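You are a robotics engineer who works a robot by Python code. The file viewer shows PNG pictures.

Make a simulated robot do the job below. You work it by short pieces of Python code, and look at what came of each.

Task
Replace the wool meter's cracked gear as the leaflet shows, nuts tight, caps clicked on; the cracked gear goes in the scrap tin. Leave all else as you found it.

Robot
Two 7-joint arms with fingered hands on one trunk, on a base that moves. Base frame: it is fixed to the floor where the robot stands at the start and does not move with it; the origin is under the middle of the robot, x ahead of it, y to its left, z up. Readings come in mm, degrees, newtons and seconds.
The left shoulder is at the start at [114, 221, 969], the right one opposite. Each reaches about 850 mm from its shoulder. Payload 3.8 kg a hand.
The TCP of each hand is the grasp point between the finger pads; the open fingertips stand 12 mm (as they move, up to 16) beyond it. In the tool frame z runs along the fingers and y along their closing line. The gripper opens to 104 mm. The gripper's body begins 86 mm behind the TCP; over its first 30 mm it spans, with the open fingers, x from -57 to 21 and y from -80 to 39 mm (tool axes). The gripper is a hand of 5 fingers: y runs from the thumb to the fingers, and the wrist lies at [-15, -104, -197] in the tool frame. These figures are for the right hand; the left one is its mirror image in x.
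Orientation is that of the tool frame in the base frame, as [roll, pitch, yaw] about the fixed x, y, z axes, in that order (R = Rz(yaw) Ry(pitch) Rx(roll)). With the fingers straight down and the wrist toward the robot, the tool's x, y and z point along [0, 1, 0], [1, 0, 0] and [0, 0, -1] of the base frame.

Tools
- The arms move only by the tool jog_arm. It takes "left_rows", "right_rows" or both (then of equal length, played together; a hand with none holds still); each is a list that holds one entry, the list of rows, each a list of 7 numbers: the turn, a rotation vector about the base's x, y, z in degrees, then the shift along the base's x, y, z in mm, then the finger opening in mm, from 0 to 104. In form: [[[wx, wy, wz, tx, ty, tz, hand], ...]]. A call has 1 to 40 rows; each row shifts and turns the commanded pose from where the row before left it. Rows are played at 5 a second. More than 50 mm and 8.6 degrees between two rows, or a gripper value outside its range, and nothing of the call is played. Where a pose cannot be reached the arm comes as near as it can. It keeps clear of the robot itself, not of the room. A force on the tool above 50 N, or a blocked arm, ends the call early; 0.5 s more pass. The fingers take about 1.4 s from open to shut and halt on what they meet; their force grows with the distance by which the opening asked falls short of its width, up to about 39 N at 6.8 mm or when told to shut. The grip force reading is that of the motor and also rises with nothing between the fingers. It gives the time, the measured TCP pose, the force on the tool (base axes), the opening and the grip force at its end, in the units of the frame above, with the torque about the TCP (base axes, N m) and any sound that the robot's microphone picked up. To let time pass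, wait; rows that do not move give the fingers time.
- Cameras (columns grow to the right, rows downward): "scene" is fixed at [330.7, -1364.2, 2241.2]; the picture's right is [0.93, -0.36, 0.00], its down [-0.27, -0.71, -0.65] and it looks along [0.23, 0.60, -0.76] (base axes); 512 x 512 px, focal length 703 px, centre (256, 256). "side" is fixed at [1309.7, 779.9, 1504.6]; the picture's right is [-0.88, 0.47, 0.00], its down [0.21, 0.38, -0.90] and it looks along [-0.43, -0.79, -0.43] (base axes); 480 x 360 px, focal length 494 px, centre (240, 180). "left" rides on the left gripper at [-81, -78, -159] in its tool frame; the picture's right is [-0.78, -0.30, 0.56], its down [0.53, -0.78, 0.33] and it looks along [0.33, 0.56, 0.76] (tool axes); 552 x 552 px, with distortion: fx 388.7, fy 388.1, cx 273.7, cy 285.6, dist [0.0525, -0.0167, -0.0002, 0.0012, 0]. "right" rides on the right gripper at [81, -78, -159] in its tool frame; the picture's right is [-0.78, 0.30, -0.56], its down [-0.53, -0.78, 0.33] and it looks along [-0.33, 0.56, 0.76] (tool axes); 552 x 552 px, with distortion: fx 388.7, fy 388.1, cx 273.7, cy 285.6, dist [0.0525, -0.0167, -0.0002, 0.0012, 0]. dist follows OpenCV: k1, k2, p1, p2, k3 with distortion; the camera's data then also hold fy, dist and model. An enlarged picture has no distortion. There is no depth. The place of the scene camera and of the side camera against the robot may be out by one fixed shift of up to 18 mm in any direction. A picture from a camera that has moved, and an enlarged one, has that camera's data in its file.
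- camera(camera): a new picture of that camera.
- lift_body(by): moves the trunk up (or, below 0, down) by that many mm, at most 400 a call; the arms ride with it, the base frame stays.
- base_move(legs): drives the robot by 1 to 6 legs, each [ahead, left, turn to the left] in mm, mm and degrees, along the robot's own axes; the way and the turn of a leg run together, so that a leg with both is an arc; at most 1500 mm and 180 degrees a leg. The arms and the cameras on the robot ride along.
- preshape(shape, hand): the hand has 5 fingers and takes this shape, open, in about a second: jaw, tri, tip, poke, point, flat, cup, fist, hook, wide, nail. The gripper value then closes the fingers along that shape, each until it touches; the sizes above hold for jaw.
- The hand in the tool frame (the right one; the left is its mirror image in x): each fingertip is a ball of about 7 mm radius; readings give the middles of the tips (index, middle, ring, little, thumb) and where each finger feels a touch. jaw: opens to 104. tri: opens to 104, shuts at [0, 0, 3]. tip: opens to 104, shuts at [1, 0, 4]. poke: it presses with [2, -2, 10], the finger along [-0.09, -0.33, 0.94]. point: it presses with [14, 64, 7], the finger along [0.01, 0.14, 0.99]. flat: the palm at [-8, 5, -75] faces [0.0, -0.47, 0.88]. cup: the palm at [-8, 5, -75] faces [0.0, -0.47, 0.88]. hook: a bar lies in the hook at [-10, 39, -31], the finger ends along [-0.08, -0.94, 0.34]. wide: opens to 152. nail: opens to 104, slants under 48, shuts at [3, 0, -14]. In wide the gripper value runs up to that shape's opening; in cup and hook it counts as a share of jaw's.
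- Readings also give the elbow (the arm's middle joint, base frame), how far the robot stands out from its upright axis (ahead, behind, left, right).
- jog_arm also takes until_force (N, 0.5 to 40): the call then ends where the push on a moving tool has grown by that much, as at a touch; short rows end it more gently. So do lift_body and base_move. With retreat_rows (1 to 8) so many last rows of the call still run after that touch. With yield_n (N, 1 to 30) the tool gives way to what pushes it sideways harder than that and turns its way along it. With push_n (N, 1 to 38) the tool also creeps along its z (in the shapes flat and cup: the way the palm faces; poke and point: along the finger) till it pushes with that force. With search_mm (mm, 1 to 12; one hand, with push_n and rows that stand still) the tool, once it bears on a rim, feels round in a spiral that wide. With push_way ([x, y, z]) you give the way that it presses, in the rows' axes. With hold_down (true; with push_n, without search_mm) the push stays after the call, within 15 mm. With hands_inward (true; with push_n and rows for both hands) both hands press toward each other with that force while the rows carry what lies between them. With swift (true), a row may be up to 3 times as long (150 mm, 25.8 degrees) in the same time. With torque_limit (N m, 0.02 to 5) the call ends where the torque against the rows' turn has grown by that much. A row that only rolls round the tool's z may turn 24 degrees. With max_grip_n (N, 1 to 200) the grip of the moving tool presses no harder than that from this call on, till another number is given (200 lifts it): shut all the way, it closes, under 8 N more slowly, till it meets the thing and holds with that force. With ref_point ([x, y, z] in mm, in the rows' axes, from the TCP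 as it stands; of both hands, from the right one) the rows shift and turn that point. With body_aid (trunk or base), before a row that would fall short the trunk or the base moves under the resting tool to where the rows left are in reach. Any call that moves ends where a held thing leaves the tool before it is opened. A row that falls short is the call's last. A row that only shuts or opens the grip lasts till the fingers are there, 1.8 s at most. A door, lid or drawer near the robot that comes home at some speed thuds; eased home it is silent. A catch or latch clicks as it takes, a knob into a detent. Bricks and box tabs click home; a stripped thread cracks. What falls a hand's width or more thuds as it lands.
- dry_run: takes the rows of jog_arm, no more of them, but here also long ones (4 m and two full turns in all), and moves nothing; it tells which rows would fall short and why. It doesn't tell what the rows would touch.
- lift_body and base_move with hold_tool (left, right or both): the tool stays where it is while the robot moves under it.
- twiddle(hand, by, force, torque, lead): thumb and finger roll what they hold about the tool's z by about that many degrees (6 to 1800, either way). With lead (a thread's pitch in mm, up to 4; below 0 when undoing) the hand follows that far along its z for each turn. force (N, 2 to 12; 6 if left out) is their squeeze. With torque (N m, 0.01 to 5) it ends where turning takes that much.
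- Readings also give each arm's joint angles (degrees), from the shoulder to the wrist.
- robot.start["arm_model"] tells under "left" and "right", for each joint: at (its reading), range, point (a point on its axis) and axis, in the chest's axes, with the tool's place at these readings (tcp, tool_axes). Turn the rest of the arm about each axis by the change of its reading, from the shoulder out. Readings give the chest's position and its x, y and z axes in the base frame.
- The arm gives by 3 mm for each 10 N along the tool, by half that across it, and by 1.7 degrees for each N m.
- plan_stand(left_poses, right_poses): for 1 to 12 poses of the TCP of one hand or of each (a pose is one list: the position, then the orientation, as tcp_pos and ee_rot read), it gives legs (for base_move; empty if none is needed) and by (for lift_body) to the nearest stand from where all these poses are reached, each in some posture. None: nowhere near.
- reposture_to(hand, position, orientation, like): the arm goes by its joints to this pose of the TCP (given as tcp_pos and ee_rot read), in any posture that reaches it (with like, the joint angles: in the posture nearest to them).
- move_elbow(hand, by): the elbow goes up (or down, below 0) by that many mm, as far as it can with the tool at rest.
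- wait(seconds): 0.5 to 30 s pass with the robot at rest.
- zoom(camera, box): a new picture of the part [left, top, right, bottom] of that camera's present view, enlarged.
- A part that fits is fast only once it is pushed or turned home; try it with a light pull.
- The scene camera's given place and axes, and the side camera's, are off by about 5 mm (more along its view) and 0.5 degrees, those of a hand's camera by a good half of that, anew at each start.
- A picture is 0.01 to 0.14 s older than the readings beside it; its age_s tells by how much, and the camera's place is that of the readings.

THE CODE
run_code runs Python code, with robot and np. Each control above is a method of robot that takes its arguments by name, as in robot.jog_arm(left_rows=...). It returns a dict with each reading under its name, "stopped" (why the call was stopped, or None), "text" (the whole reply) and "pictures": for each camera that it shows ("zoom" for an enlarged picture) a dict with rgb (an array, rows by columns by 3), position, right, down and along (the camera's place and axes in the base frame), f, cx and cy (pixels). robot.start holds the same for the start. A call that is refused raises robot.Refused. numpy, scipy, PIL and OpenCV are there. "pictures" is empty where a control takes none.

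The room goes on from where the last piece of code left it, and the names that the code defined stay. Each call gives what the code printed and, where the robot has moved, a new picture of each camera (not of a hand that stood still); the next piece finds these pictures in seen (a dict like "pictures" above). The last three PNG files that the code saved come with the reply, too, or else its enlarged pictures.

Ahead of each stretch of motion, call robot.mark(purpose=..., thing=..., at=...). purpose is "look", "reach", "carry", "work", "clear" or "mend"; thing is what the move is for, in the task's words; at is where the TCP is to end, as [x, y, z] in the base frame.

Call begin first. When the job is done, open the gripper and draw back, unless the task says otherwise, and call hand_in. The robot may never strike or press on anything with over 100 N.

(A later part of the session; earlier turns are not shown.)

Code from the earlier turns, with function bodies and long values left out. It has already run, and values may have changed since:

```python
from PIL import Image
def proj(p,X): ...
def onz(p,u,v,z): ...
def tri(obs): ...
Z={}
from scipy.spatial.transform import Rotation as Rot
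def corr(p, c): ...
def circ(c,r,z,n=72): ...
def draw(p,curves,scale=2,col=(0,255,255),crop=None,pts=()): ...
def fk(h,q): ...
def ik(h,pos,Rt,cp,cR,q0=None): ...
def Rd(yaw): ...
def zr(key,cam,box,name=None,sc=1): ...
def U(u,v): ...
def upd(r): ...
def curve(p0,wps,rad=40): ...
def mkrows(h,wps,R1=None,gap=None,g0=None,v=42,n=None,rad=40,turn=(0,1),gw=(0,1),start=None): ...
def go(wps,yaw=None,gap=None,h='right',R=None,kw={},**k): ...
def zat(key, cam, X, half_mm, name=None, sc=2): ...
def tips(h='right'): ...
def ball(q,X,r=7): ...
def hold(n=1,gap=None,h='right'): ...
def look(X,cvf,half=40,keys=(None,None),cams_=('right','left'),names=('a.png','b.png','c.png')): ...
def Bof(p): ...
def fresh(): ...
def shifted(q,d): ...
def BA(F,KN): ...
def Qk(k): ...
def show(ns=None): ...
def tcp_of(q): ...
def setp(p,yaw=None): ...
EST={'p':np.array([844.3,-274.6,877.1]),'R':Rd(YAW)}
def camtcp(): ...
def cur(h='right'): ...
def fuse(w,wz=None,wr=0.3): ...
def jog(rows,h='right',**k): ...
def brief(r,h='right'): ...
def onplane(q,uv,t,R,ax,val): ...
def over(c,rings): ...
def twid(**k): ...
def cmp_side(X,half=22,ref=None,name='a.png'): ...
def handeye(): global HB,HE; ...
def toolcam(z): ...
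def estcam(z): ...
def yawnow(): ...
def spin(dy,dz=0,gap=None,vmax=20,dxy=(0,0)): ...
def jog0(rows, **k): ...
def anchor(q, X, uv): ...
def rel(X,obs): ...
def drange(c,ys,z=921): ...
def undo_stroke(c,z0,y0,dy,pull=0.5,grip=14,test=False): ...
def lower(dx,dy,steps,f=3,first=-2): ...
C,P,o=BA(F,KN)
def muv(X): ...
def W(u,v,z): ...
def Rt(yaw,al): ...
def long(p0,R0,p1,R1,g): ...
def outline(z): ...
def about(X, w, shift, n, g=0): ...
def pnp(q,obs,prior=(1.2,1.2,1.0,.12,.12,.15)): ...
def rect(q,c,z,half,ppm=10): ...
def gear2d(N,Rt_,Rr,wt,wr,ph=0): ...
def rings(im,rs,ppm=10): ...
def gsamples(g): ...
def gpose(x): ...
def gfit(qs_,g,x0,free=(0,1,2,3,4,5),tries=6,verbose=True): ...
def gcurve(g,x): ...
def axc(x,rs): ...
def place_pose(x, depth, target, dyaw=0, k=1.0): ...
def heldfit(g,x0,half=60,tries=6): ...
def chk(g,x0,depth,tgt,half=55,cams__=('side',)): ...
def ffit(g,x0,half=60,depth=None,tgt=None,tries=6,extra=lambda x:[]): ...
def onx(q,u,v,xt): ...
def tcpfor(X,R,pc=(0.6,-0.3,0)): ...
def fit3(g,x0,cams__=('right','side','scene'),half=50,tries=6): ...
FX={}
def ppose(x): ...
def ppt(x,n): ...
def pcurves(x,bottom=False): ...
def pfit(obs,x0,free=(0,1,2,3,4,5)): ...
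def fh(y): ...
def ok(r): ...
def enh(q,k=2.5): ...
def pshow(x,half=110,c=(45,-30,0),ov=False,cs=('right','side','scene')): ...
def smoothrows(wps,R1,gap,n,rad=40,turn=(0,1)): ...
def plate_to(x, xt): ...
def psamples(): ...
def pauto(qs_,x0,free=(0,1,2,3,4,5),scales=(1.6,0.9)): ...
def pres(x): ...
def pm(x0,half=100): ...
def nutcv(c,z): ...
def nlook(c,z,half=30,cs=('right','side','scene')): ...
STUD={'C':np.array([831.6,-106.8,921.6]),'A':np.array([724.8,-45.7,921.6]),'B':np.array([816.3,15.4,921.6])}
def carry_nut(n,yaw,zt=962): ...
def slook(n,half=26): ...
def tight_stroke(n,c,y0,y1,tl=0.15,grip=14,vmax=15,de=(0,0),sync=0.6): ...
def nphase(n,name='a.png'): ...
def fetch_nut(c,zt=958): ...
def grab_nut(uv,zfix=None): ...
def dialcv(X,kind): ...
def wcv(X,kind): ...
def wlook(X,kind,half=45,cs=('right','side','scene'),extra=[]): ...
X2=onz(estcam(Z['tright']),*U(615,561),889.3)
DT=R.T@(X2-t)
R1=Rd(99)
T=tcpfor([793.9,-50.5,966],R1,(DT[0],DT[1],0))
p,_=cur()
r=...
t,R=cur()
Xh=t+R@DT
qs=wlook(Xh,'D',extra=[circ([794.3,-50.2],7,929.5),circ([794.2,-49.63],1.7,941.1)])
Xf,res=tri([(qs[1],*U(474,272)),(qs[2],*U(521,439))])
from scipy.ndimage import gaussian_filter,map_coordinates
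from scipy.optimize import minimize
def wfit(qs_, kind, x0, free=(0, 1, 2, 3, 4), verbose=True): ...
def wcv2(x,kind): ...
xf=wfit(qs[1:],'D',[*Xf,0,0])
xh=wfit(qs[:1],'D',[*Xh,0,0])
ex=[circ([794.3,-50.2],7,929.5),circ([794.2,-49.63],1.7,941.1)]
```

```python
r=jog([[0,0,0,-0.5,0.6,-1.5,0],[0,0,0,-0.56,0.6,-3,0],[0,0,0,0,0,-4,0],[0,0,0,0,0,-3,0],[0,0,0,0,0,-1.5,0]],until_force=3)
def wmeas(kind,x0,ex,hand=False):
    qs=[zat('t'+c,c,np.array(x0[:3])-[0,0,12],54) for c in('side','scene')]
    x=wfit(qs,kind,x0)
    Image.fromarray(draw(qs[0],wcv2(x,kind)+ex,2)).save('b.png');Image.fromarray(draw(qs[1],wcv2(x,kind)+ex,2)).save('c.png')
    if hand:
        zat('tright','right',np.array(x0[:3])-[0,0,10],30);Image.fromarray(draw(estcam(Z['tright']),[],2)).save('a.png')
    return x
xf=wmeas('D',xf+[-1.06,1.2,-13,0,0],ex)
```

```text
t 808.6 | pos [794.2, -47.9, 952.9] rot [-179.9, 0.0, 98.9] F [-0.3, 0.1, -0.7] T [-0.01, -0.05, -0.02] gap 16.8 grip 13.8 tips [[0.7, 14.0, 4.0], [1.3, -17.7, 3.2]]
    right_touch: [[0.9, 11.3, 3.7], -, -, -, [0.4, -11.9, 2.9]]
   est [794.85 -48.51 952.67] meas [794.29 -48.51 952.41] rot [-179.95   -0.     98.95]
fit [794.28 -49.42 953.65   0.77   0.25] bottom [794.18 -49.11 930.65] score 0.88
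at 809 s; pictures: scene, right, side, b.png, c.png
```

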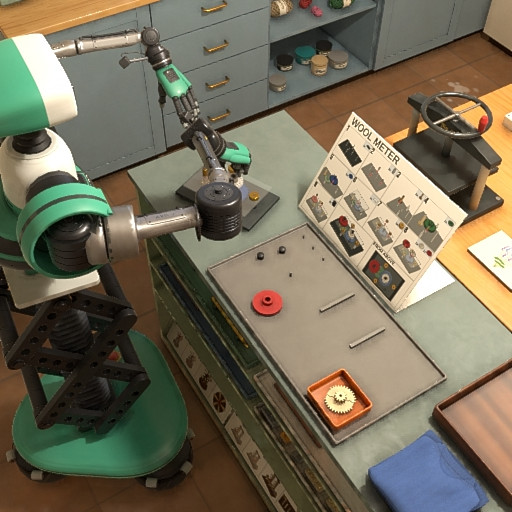

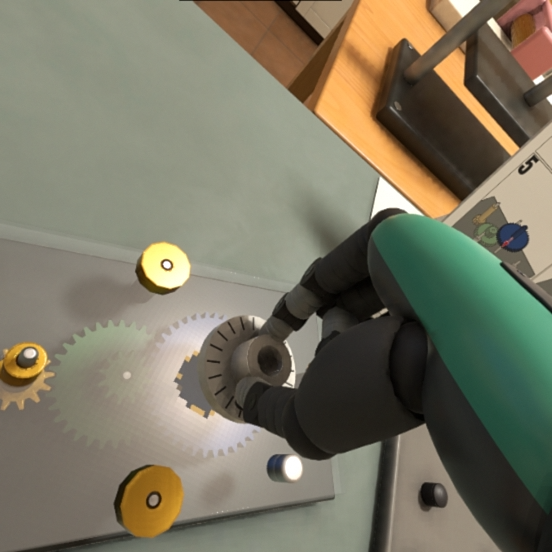

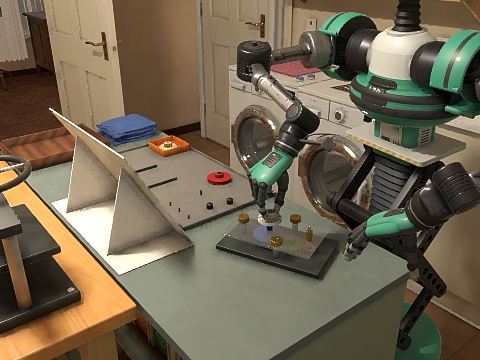

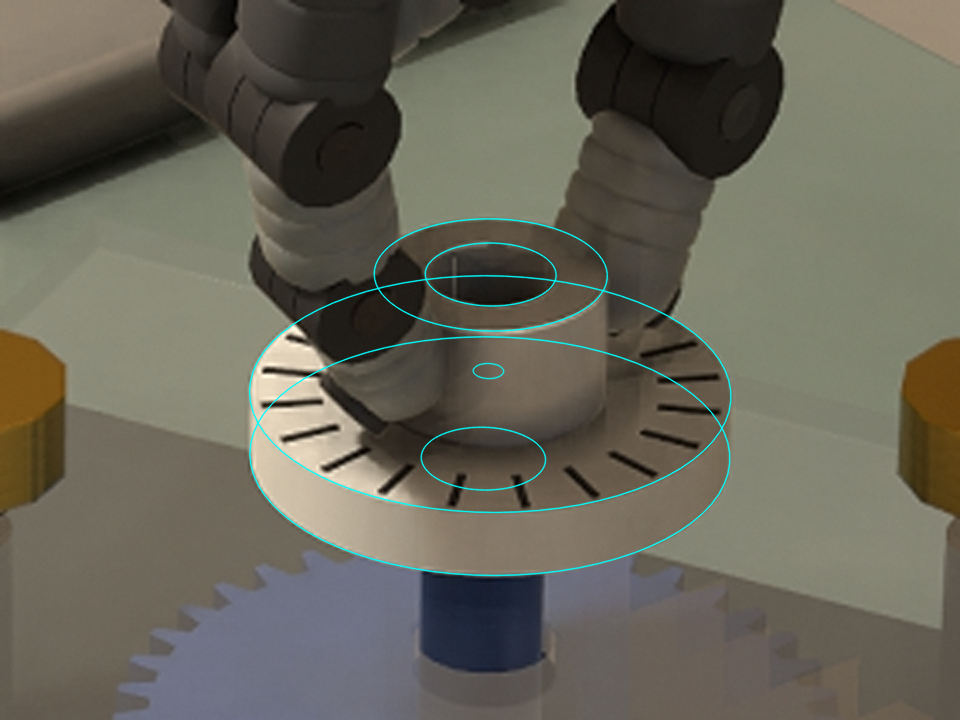

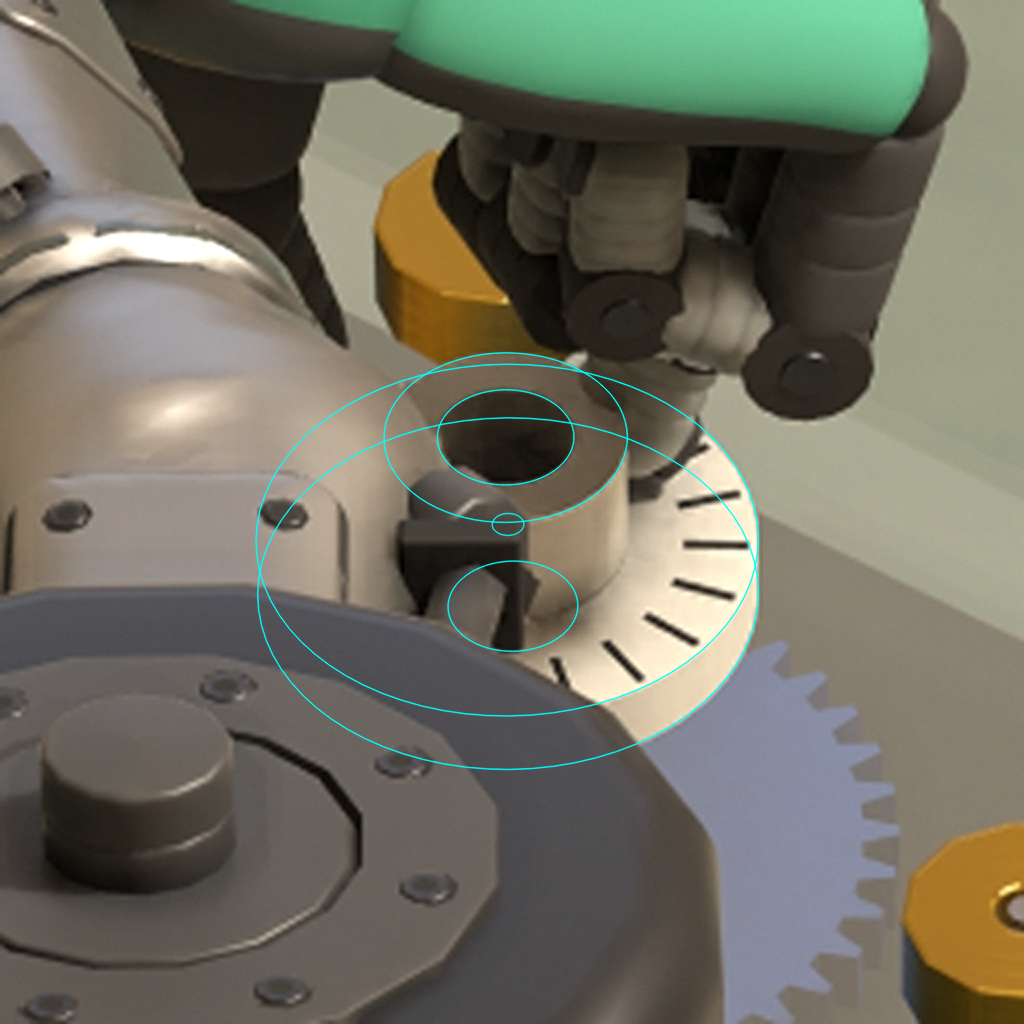

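```python
r=jog([[0,0,0,0.1,-0.8,0,0]]+[[0,0,0,0,0,-dz,0] for dz in(0.6,0.8,1,1.2,2,3,4,4,3,2,1.5,1,1,1)],until_force=3)
t,R=cur();xf=wmeas('D',[794.3,-50,t[2]+0.9,0.5,0.2],ex)
```

```text
t 812.4 | pos [794.1, -50.9, 929.3] rot [-180.0, -0.1, 98.9] F [-0.3, 0.1, 1.5] T [0.01, -0.03, 0.0] gap 17.0 grip 13.6 tips [[0.3, 14.5, 4.3], [-0.3, -18.6, 2.9]]
    right_touch: [[0.5, 10.5, 4.0], -, -, -, [0.4, -12.9, 2.6]]
    stopped in row 15 (right hand): the force on the tool changed by as much as was asked; the commanded pose now lies on the row's line, as far along as the tool got
   est [794.11 -50.44 929.56] meas [794.11 -50.44 929.56] rot [-179.96   -0.03   98.93]
fit [793.88 -50.74 930.04   0.35  -0.4 ] bottom [794.05 -50.6  907.04] score 0.77
at 812 s; pictures: scene, right, side, b.png, c.png
```

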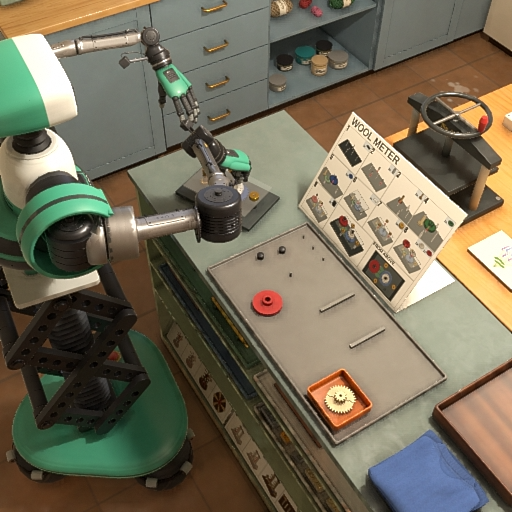

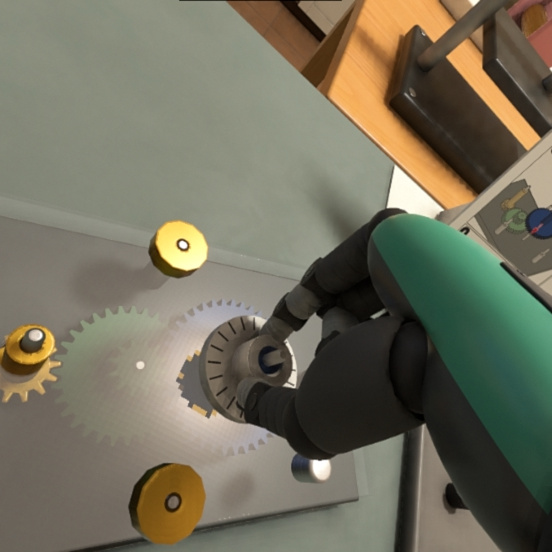

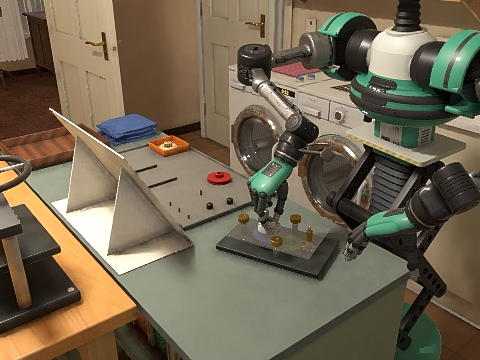

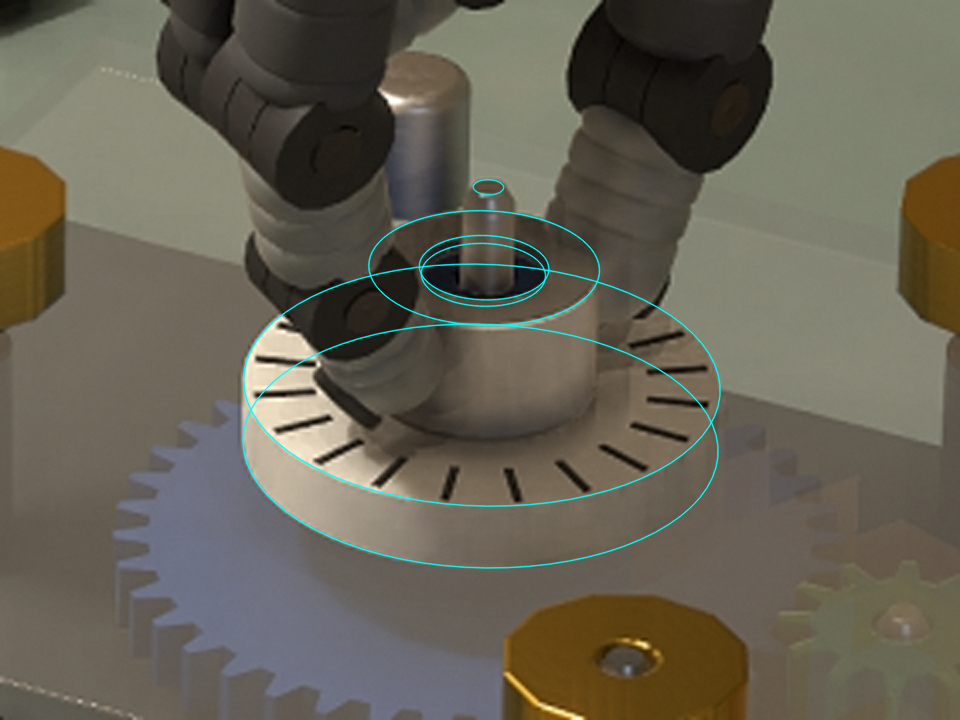

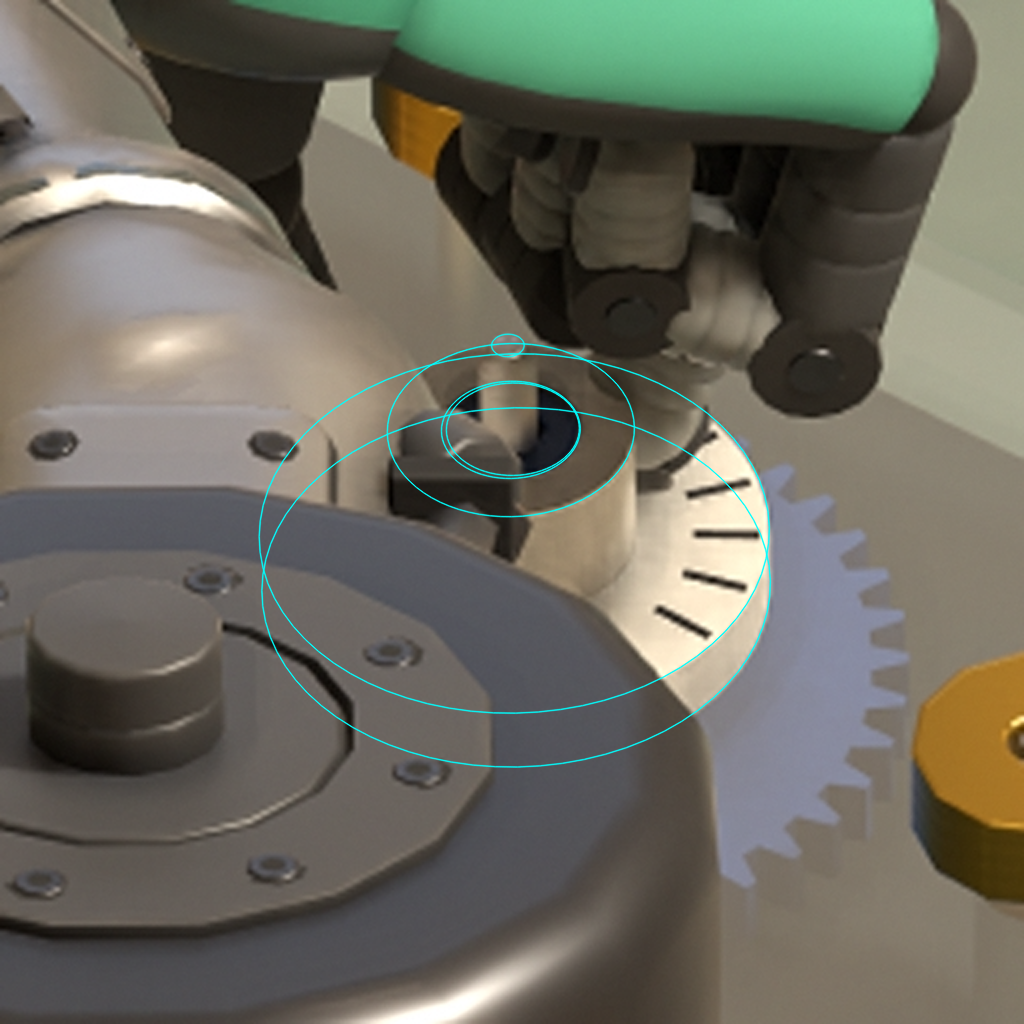

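```python
p,_=cur();robot.mark(purpose='clear',thing='white dial',at=[p[0],p[1],965])
r=jog0(hold(1,35));fuse(0.6,0.6,0.6);p,_=cur()
XR=np.array([744.3,-417.9,889.3])
T=tcpfor([XR[0],XR[1],905.5],Rd(99),(0.6,-0.6,0))
robot.mark(purpose='reach',thing='red wheel',at=[T[0],T[1],890.8])
r=go([[p[0],p[1],975],[T[0],T[1],958],T],99,35,rad=18)
qs=wlook(XR,'R',cs=('right','side'))
cmp_side([794.2,-50,920],half=36,name='c.png')
```

```text
t 813.9 | pos [794.2, -50.9, 928.8] rot [-180.0, -0.1, 98.9] F [-0.9, 0.2, -0.7] T [0.0, -0.01, -0.02] gap 34.7 grip 0.0 tips [[0.5, 26.1, 3.7], [-0.5, -26.0, 2.8]]
    right_mean force: [-0.09, 0.05, 0.51]
   est [794.16 -50.41 929.27] meas [794.2  -50.4  929.08] rot [-179.99   -0.07   98.91]
t 817.2 | pos [746.9, -418.6, 904.2] rot [-180.0, -0.1, 98.9] F [-0.1, 0.1, -0.6] T [-0.03, -0.01, -0.01] gap 34.7 grip 0.0 tips [[0.5, 26.1, 3.7], [-0.5, -26.0, 2.8]]
   est [ 745.27 -418.38  905.1 ] meas [ 746.13 -418.32  903.88] rot [180.    -0.03  98.97]
at 817 s; pictures: scene, right, side, a.png, b.png
```

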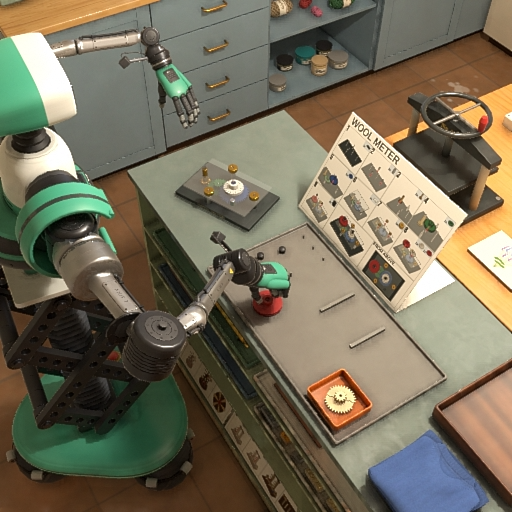

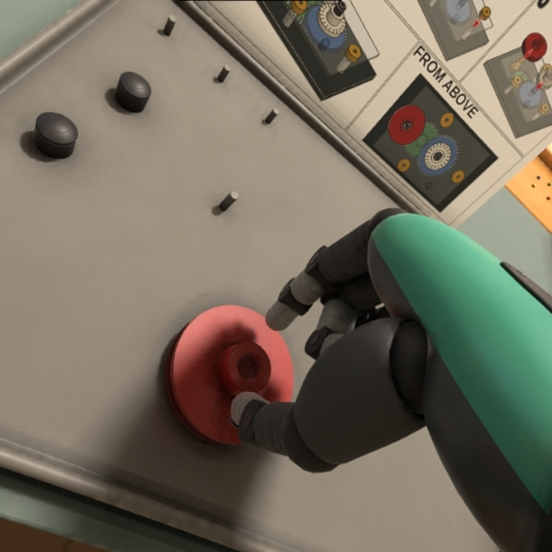

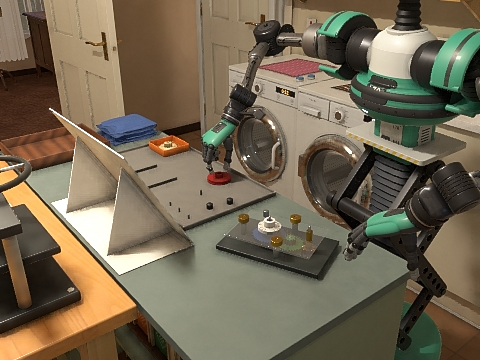

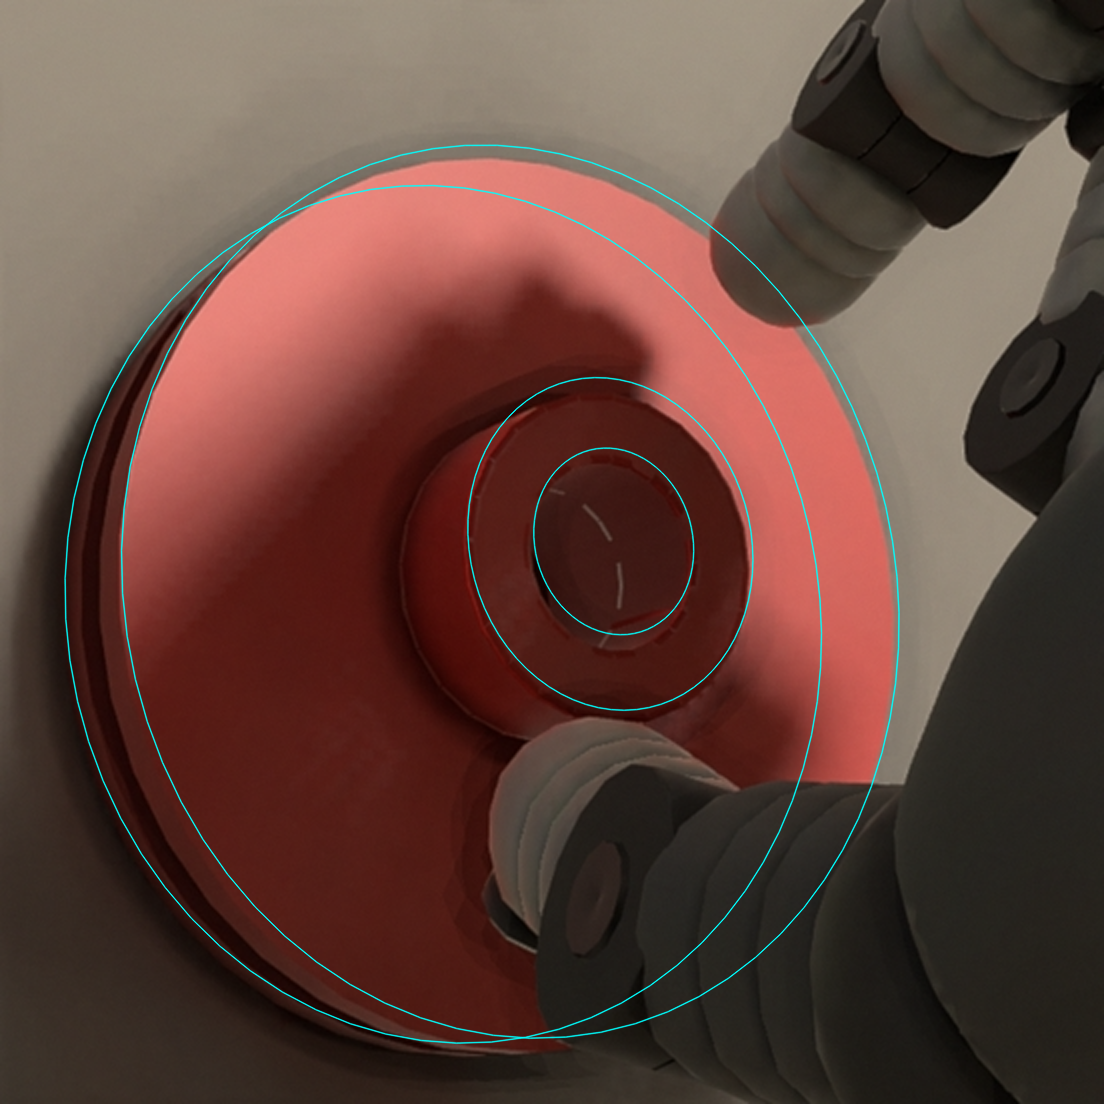

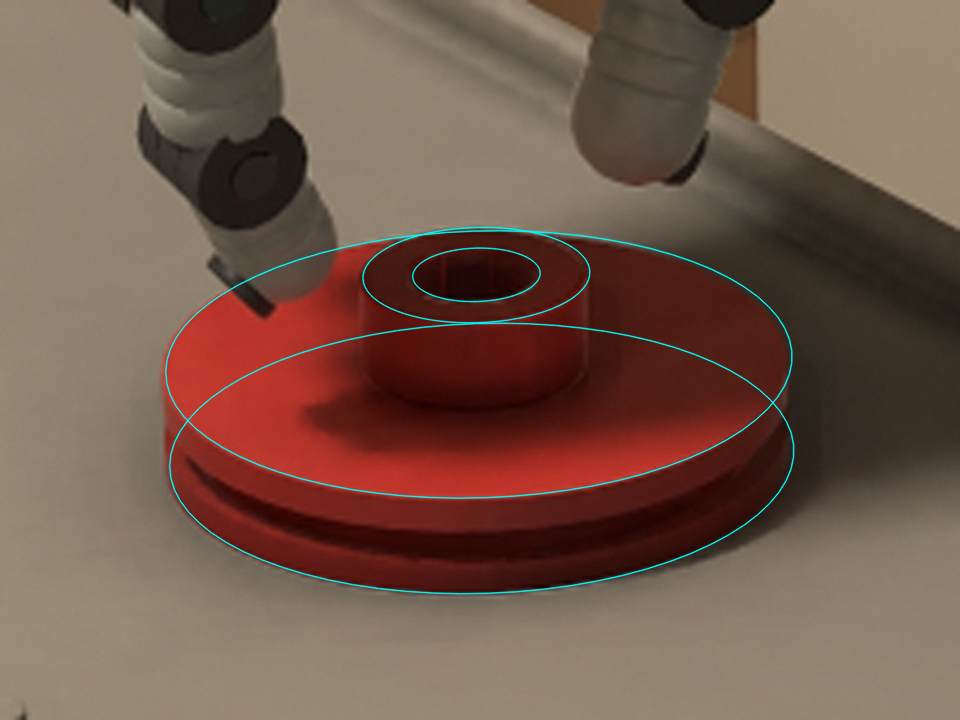

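```python
EST['p'][2]=904.8
qr=estcam(Z['tright']);x=wfit([qr],'R',[743,-418,889.3,0,0],free=(0,1));X=x[:3];t,R=cur();print(X,R.T@(X-t))
T=tcpfor([X[0],X[1],890.9],R,(0.6,-0.8,0))
r=go([T],R=Rd(99),gap=35,v=6,kw=dict(until_force=3))
if ok(r): r=jog(hold(1,0),max_grip_n=14)
qs=wlook(X,'R',cs=('right','side'))
from PIL import Image as _I
_I.open('c.png').save('d.png')
```

```text
fit [ 742.8  -418.19  889.3     0.      0.  ] bottom [ 742.8  -418.19  866.3 ] score 0.67
[ 742.8  -418.19  889.3 ] [ 0.56 -2.41 15.5 ]
t 818.3 | pos [745.6, -418.4, 890.4] rot [-180.0, -0.1, 98.9] F [-0.3, -0.1, 0.3] T [0.02, -0.03, 0.0] gap 34.7 grip 0.0 tips [[0.5, 26.1, 3.7], [-0.5, -26.0, 2.8]]
    right_touch: [[2.1, 26.8, 12.8], -, -, -, -]
   est [ 744.13 -418.41  890.79] meas [ 745.47 -417.67  890.46] rot [180.    -0.03  98.97]
t 819.8 | pos [745.5, -418.7, 890.3] rot [-180.0, -0.1, 98.9] F [-0.5, 0.4, 0.3] T [-0.01, -0.01, 0.01] gap 18.0 grip 14.0 tips [[1.2, 13.8, 4.4], [-0.9, -19.8, 2.9]]
    right_mean force: [-0.03, -0.02, 0.46]
    right_touch: [[0.5, 9.8, 4.5], -, -, -, [-0.4, -14.9, 3.3]]
   est [ 744.44 -418.3   890.67] meas [ 745.37 -417.96  890.32] rot [180.    -0.05  98.95]
at 820 s; pictures: scene, right, side, a.png, b.png
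```

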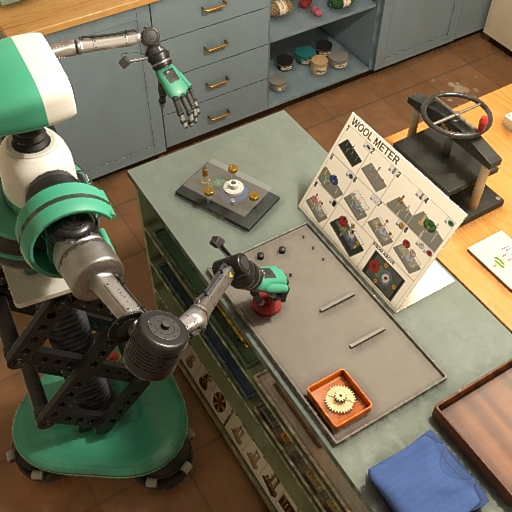

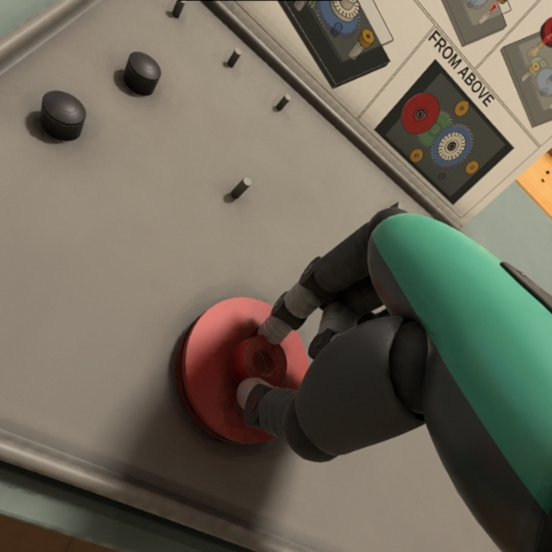

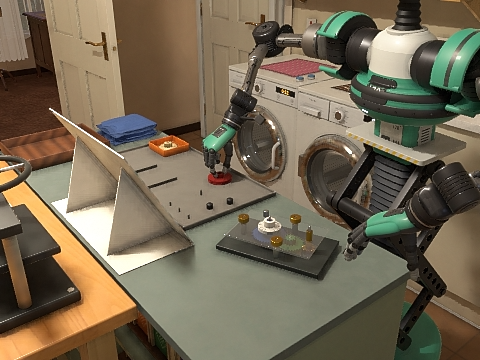

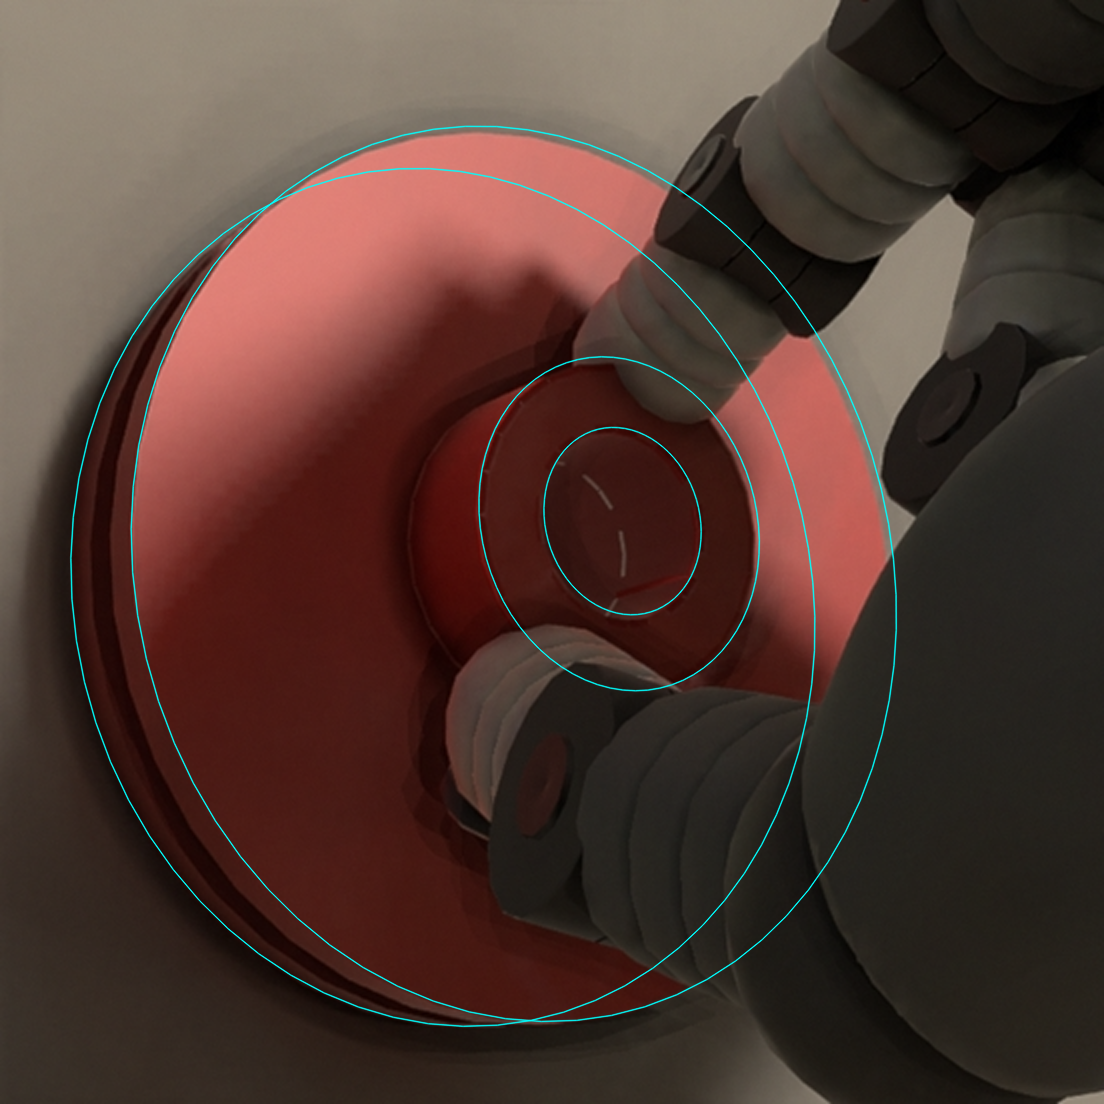

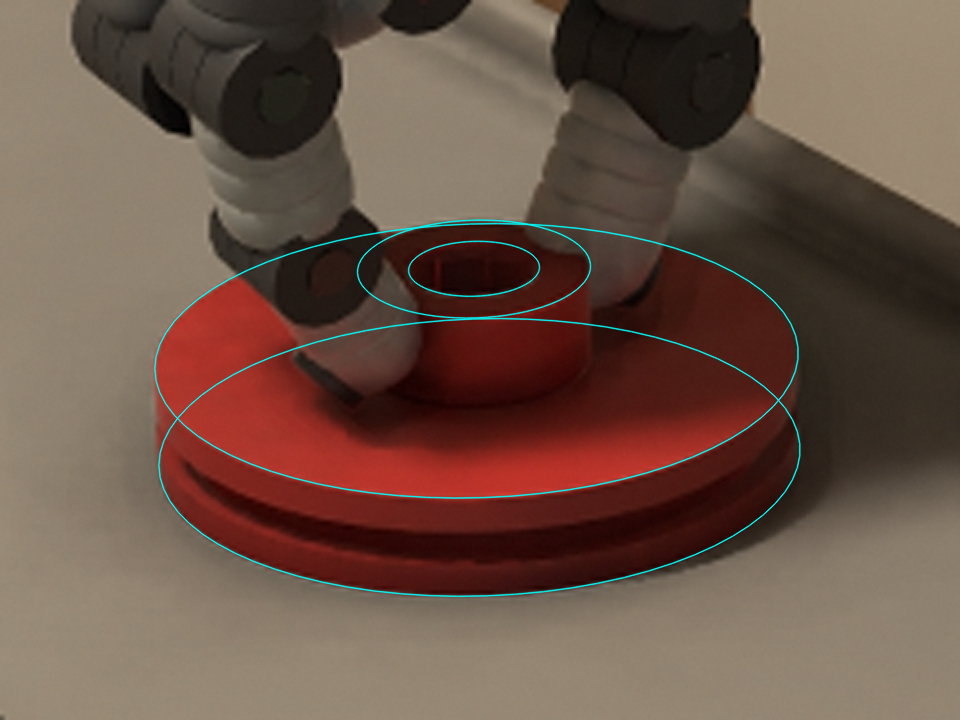

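```python
x=wfit([qs[0]],'R',[*X,0,0],free=(0,1));t,R=cur();RT=R.T@(x[:3]-t);print(RT)
R1=Rd(99);T=tcpfor([739.7,30.3,968.5],R1,(RT[0],RT[1],0));p,_=cur()
robot.mark(purpose='carry',thing='red wheel onto the brass sleeve',at=[T[0],T[1],931])
r=jog([[0,0,0,0,0,dz,0] for dz in (2,4,6)],until_force=6)
if ok(r):
    r=go([[p[0],p[1],987],[T[0],T[1],987],T],R=R1,gap=0,rad=18,v=36)
t,R=cur();Xh=t+R@RT
exR=[circ([740.0,30.95],7,929.5),circ([740.42,31.09],1.7,940.8)]
xf=wmeas('R',[*(Xh+[0.4,0,0.6]),0,0],exR)
zat('tright','right',Xh-[0,0,10],50);qr=estcam(Z['tright']);xh=wfit([qr],'R',[*Xh,0,0]);Image.fromarray(draw(qr,wcv2(xh,'R'),2)).save('a.png')
```

```text
fit [ 741.62 -417.27  889.3     0.      0.  ] bottom [ 741.62 -417.27  866.3 ] score 0.56
[ 1.45 -2.63  1.37]
t 820.8 | pos [743.7, -418.4, 902.2] rot [-180.0, -0.1, 98.9] F [0.2, 0.4, -0.6] T [0.03, 0.0, 0.02] gap 16.8 grip 14.0 tips [[1.2, 13.8, 4.4], [-0.9, -19.8, 2.9]]
    right_touch: [[1.2, 9.7, 3.6], -, -, -, [-0.3, -14.0, 2.8]]
   est [ 744.31 -418.21  902.52] meas [ 743.91 -417.93  902.07] rot [180.    -0.07  98.93]
t 824.9 | pos [741.4, 29.9, 968.8] rot [-180.0, -0.1, 98.9] F [0.5, 0.2, -0.3] T [0.02, 0.01, -0.02] gap 16.5 grip 14.2 tips [[0.6, 15.3, 4.2], [1.3, -17.3, 2.8]]
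    right_touch: [[1.4, 11.2, 3.4], -, -, -, [1.6, -13.2, 3.8]]
   est [742.22  29.58 968.46] meas [741.32  30.5  968.34] rot [180.    -0.03  98.97]
fit [740.35  30.54 967.91  -0.11   1.48] bottom [739.75  30.49 944.92] score 0.97
fit [741.5   29.35 965.59   0.02   2.07] bottom [740.67  29.36 942.6 ] score 0.82
at 825 s; pictures: scene, right, side, b.png, c.png, a.png
```

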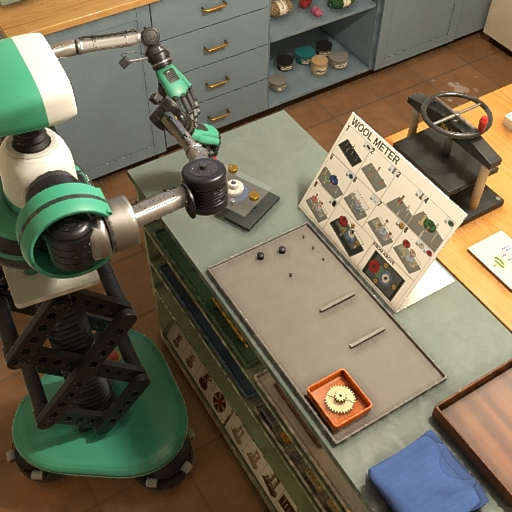

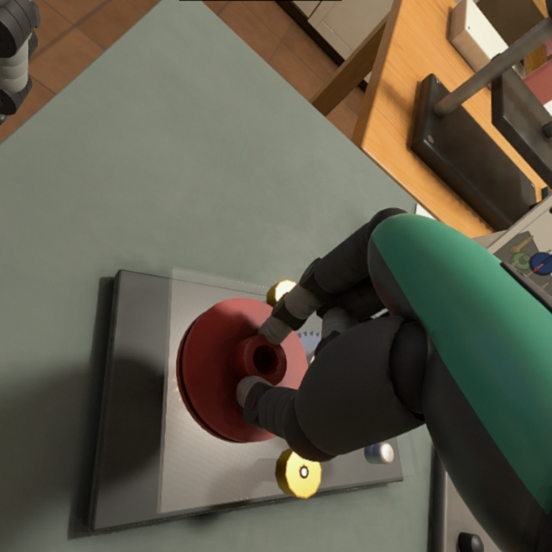

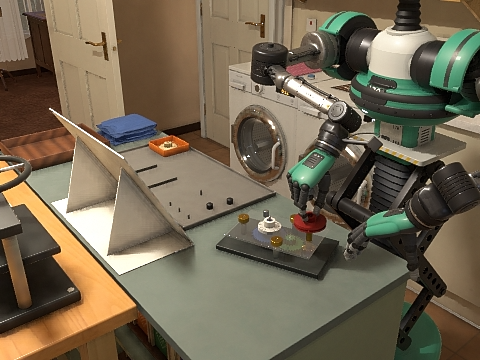

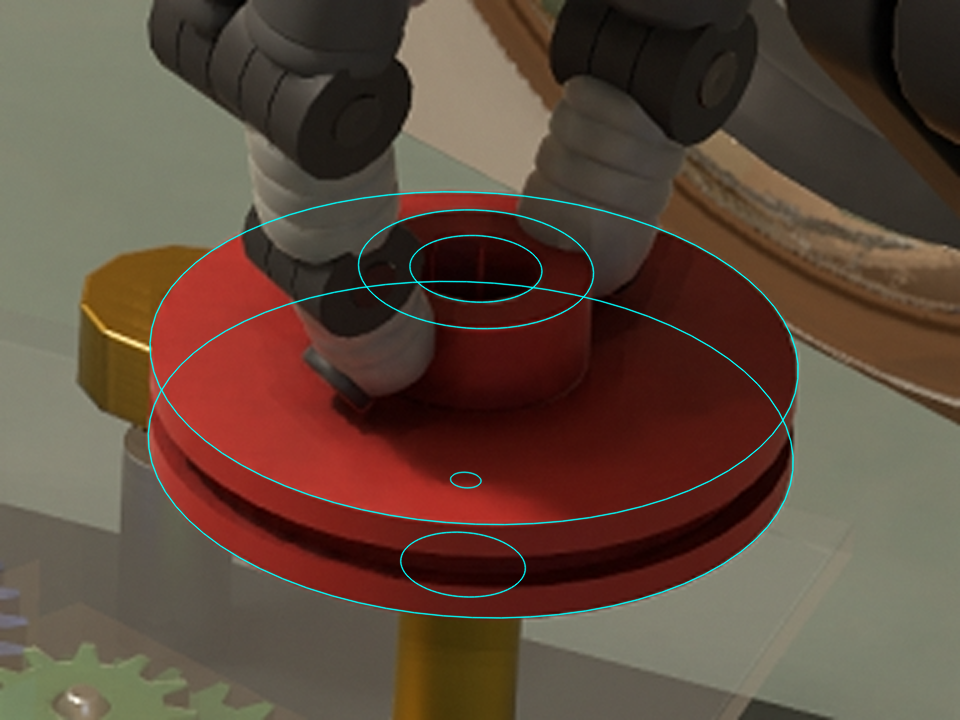

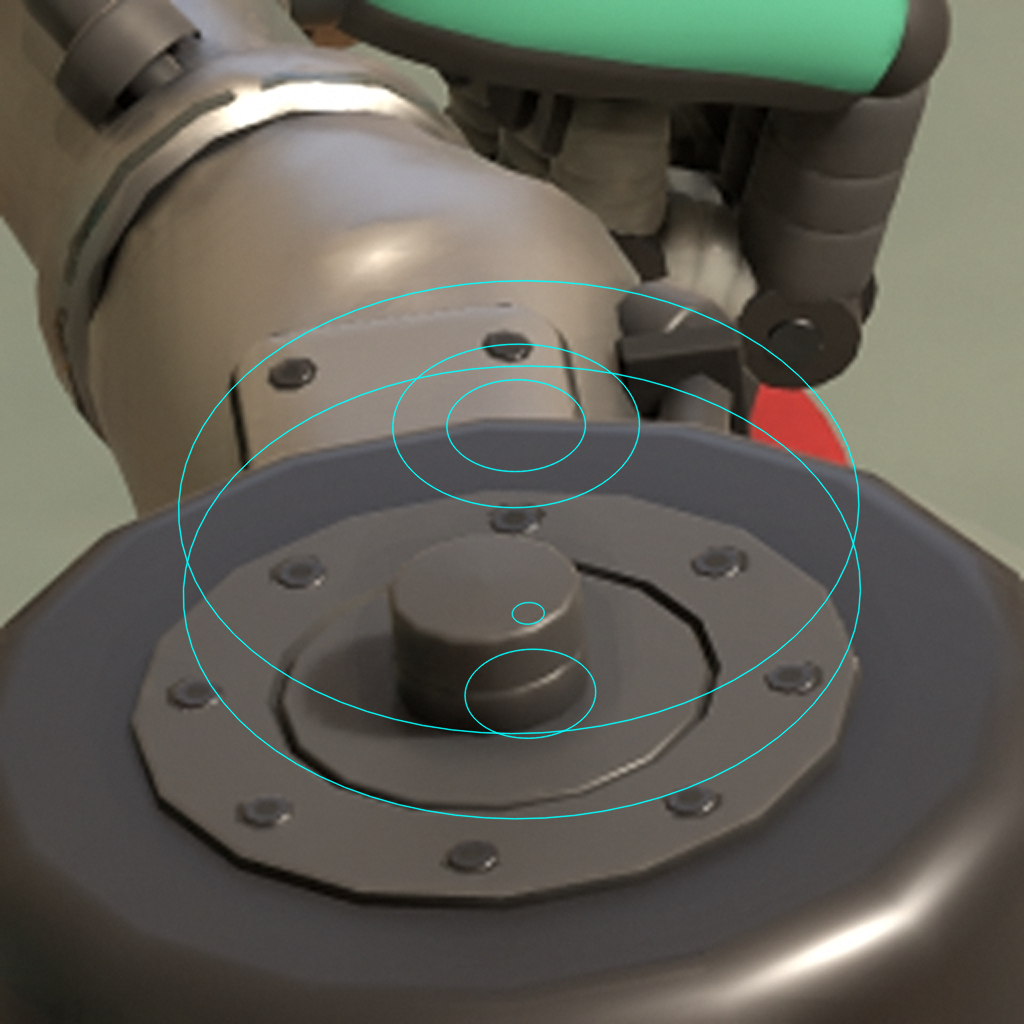

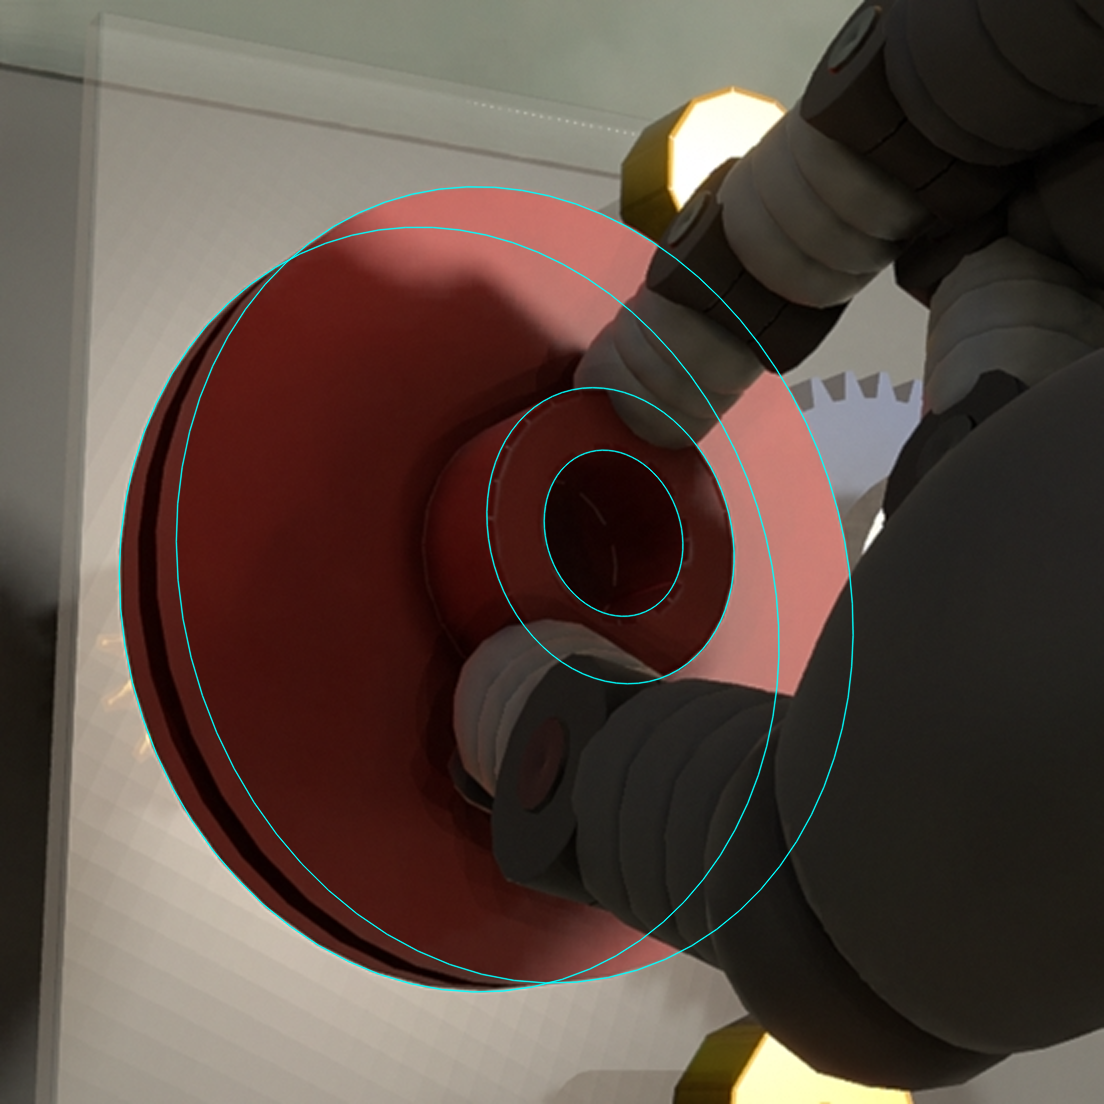

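```python
ql=zat('tleft','left',[760,0,930],75)
print(ql['position'],ql['along'])
cv_=wcv2(xf,'R')+exR+[circ([740.0,30.95],7,907)]+[circ(STUD[n],2,921.6) for n in 'ABC']+[circ([794.2,-49.63],1.7,941.1)]
Image.fromarray(draw(ql,cv_,2)).save('a.png')
print(FX)
```

```text
[ 615.54  285.48 1127.09] [ 0.5  -0.41 -0.76]
{'pinD': array([794.2 , -49.63, 941.09]), 'nutA': array([725.14, -45.22, 921.94]), 'nutB': array([816.46,  15.35, 921.95]), 'pinR': array([740.42,  31.09, 940.82]), 'nutC': array([ 831.92, -106.19,  922.21])}
at 825 s; pictures: a.png
```

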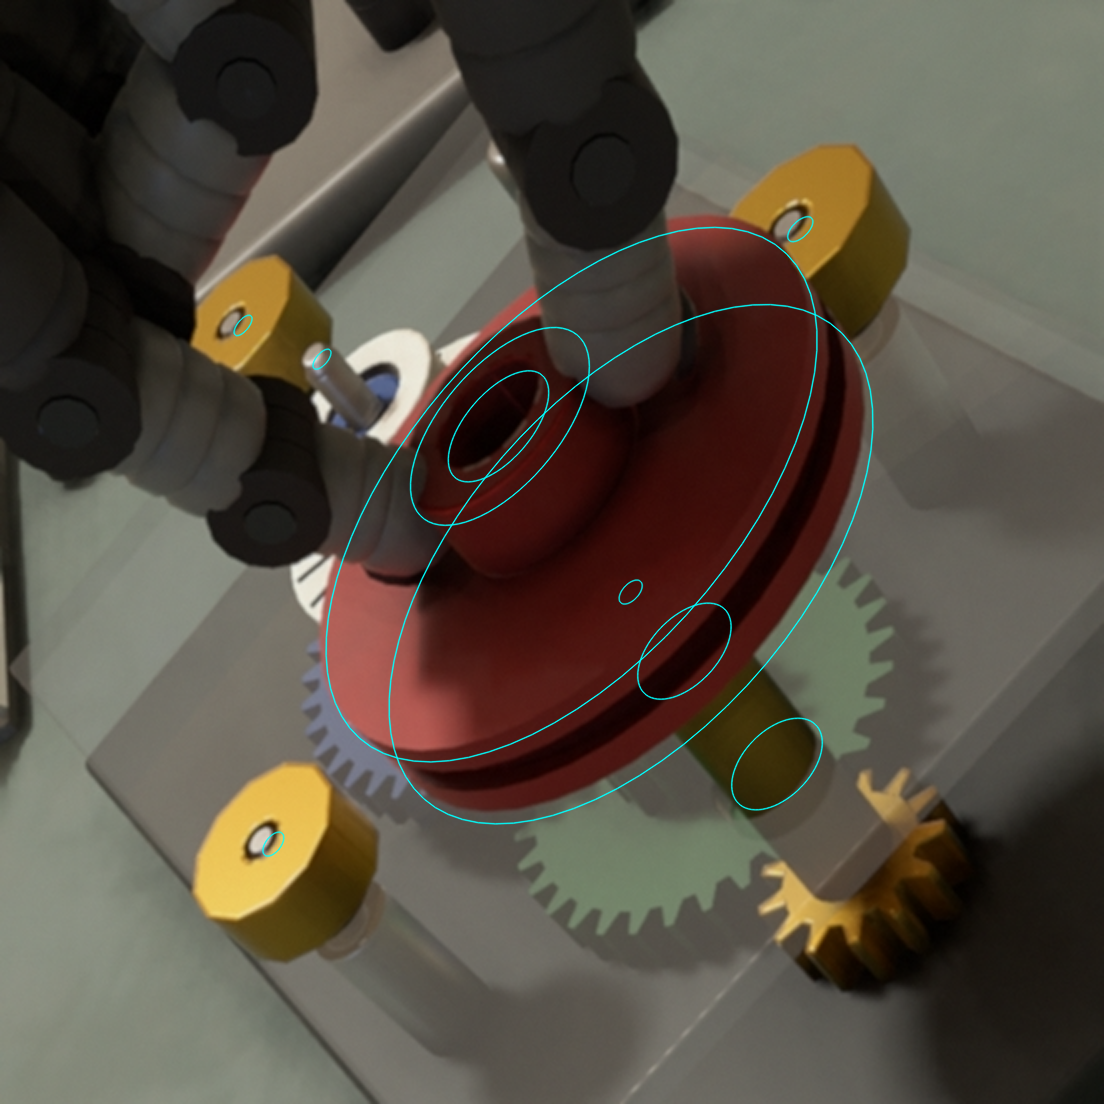

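```python
from scipy.optimize import least_squares
def tie(q,pts):
    def mk(x):
        z=dict(q);Rr=Rot.from_rotvec(x[3:],degrees=True).as_matrix();z['position']=q['position']+x[:3]
        for k in('right','down','along'): z[k]=Rr@q[k]
        return z
    def f(x):
        z=mk(x);return np.r_[np.concatenate([proj(z,X)[0]-np.array(U(u,v)) for X,(u,v) in pts]),x[:3]*0.15,x[3:]*0.8]
    o=least_squares(f,np.zeros(6));print('tie',o.x,np.round(o.fun[:-6],2));return mk(o.x),o.x
ptsL=[([725.14,-45.22,921.7],(789,225)),([816.46,15.35,921.7],(261,838)),([831.92,-106.19,921.9],(231,321)),([794.2,-49.63,941.1],(312,354))]
ql2,xl=tie(ql,ptsL)
qsd=corr(Z['tside'],C['side'])
xf=wfit([ql2,qsd],'R',xf)
cv_=wcv2(xf,'R')+exR+[circ([740.0,30.95],7,906.6)]+[circ(FX['nut'+n],2,921.7) for n in 'ABC']+[circ([794.2,-49.63],1.7,941.1)]
Image.fromarray(draw(ql2,cv_,2)).save('a.png');Image.fromarray(draw(qsd,cv_,2)).save('b.png')
```

```text
tie [-0.47 -0.17 -1.41 -0.    0.05  0.03] [-0.18  0.26  0.22  0.28  0.05  0.19 -0.07 -0.72]
fit [740.11  29.79 967.6    0.07   1.78] bottom [739.39  29.81 944.61] score 1.39
at 825 s; pictures: a.png, b.png
```

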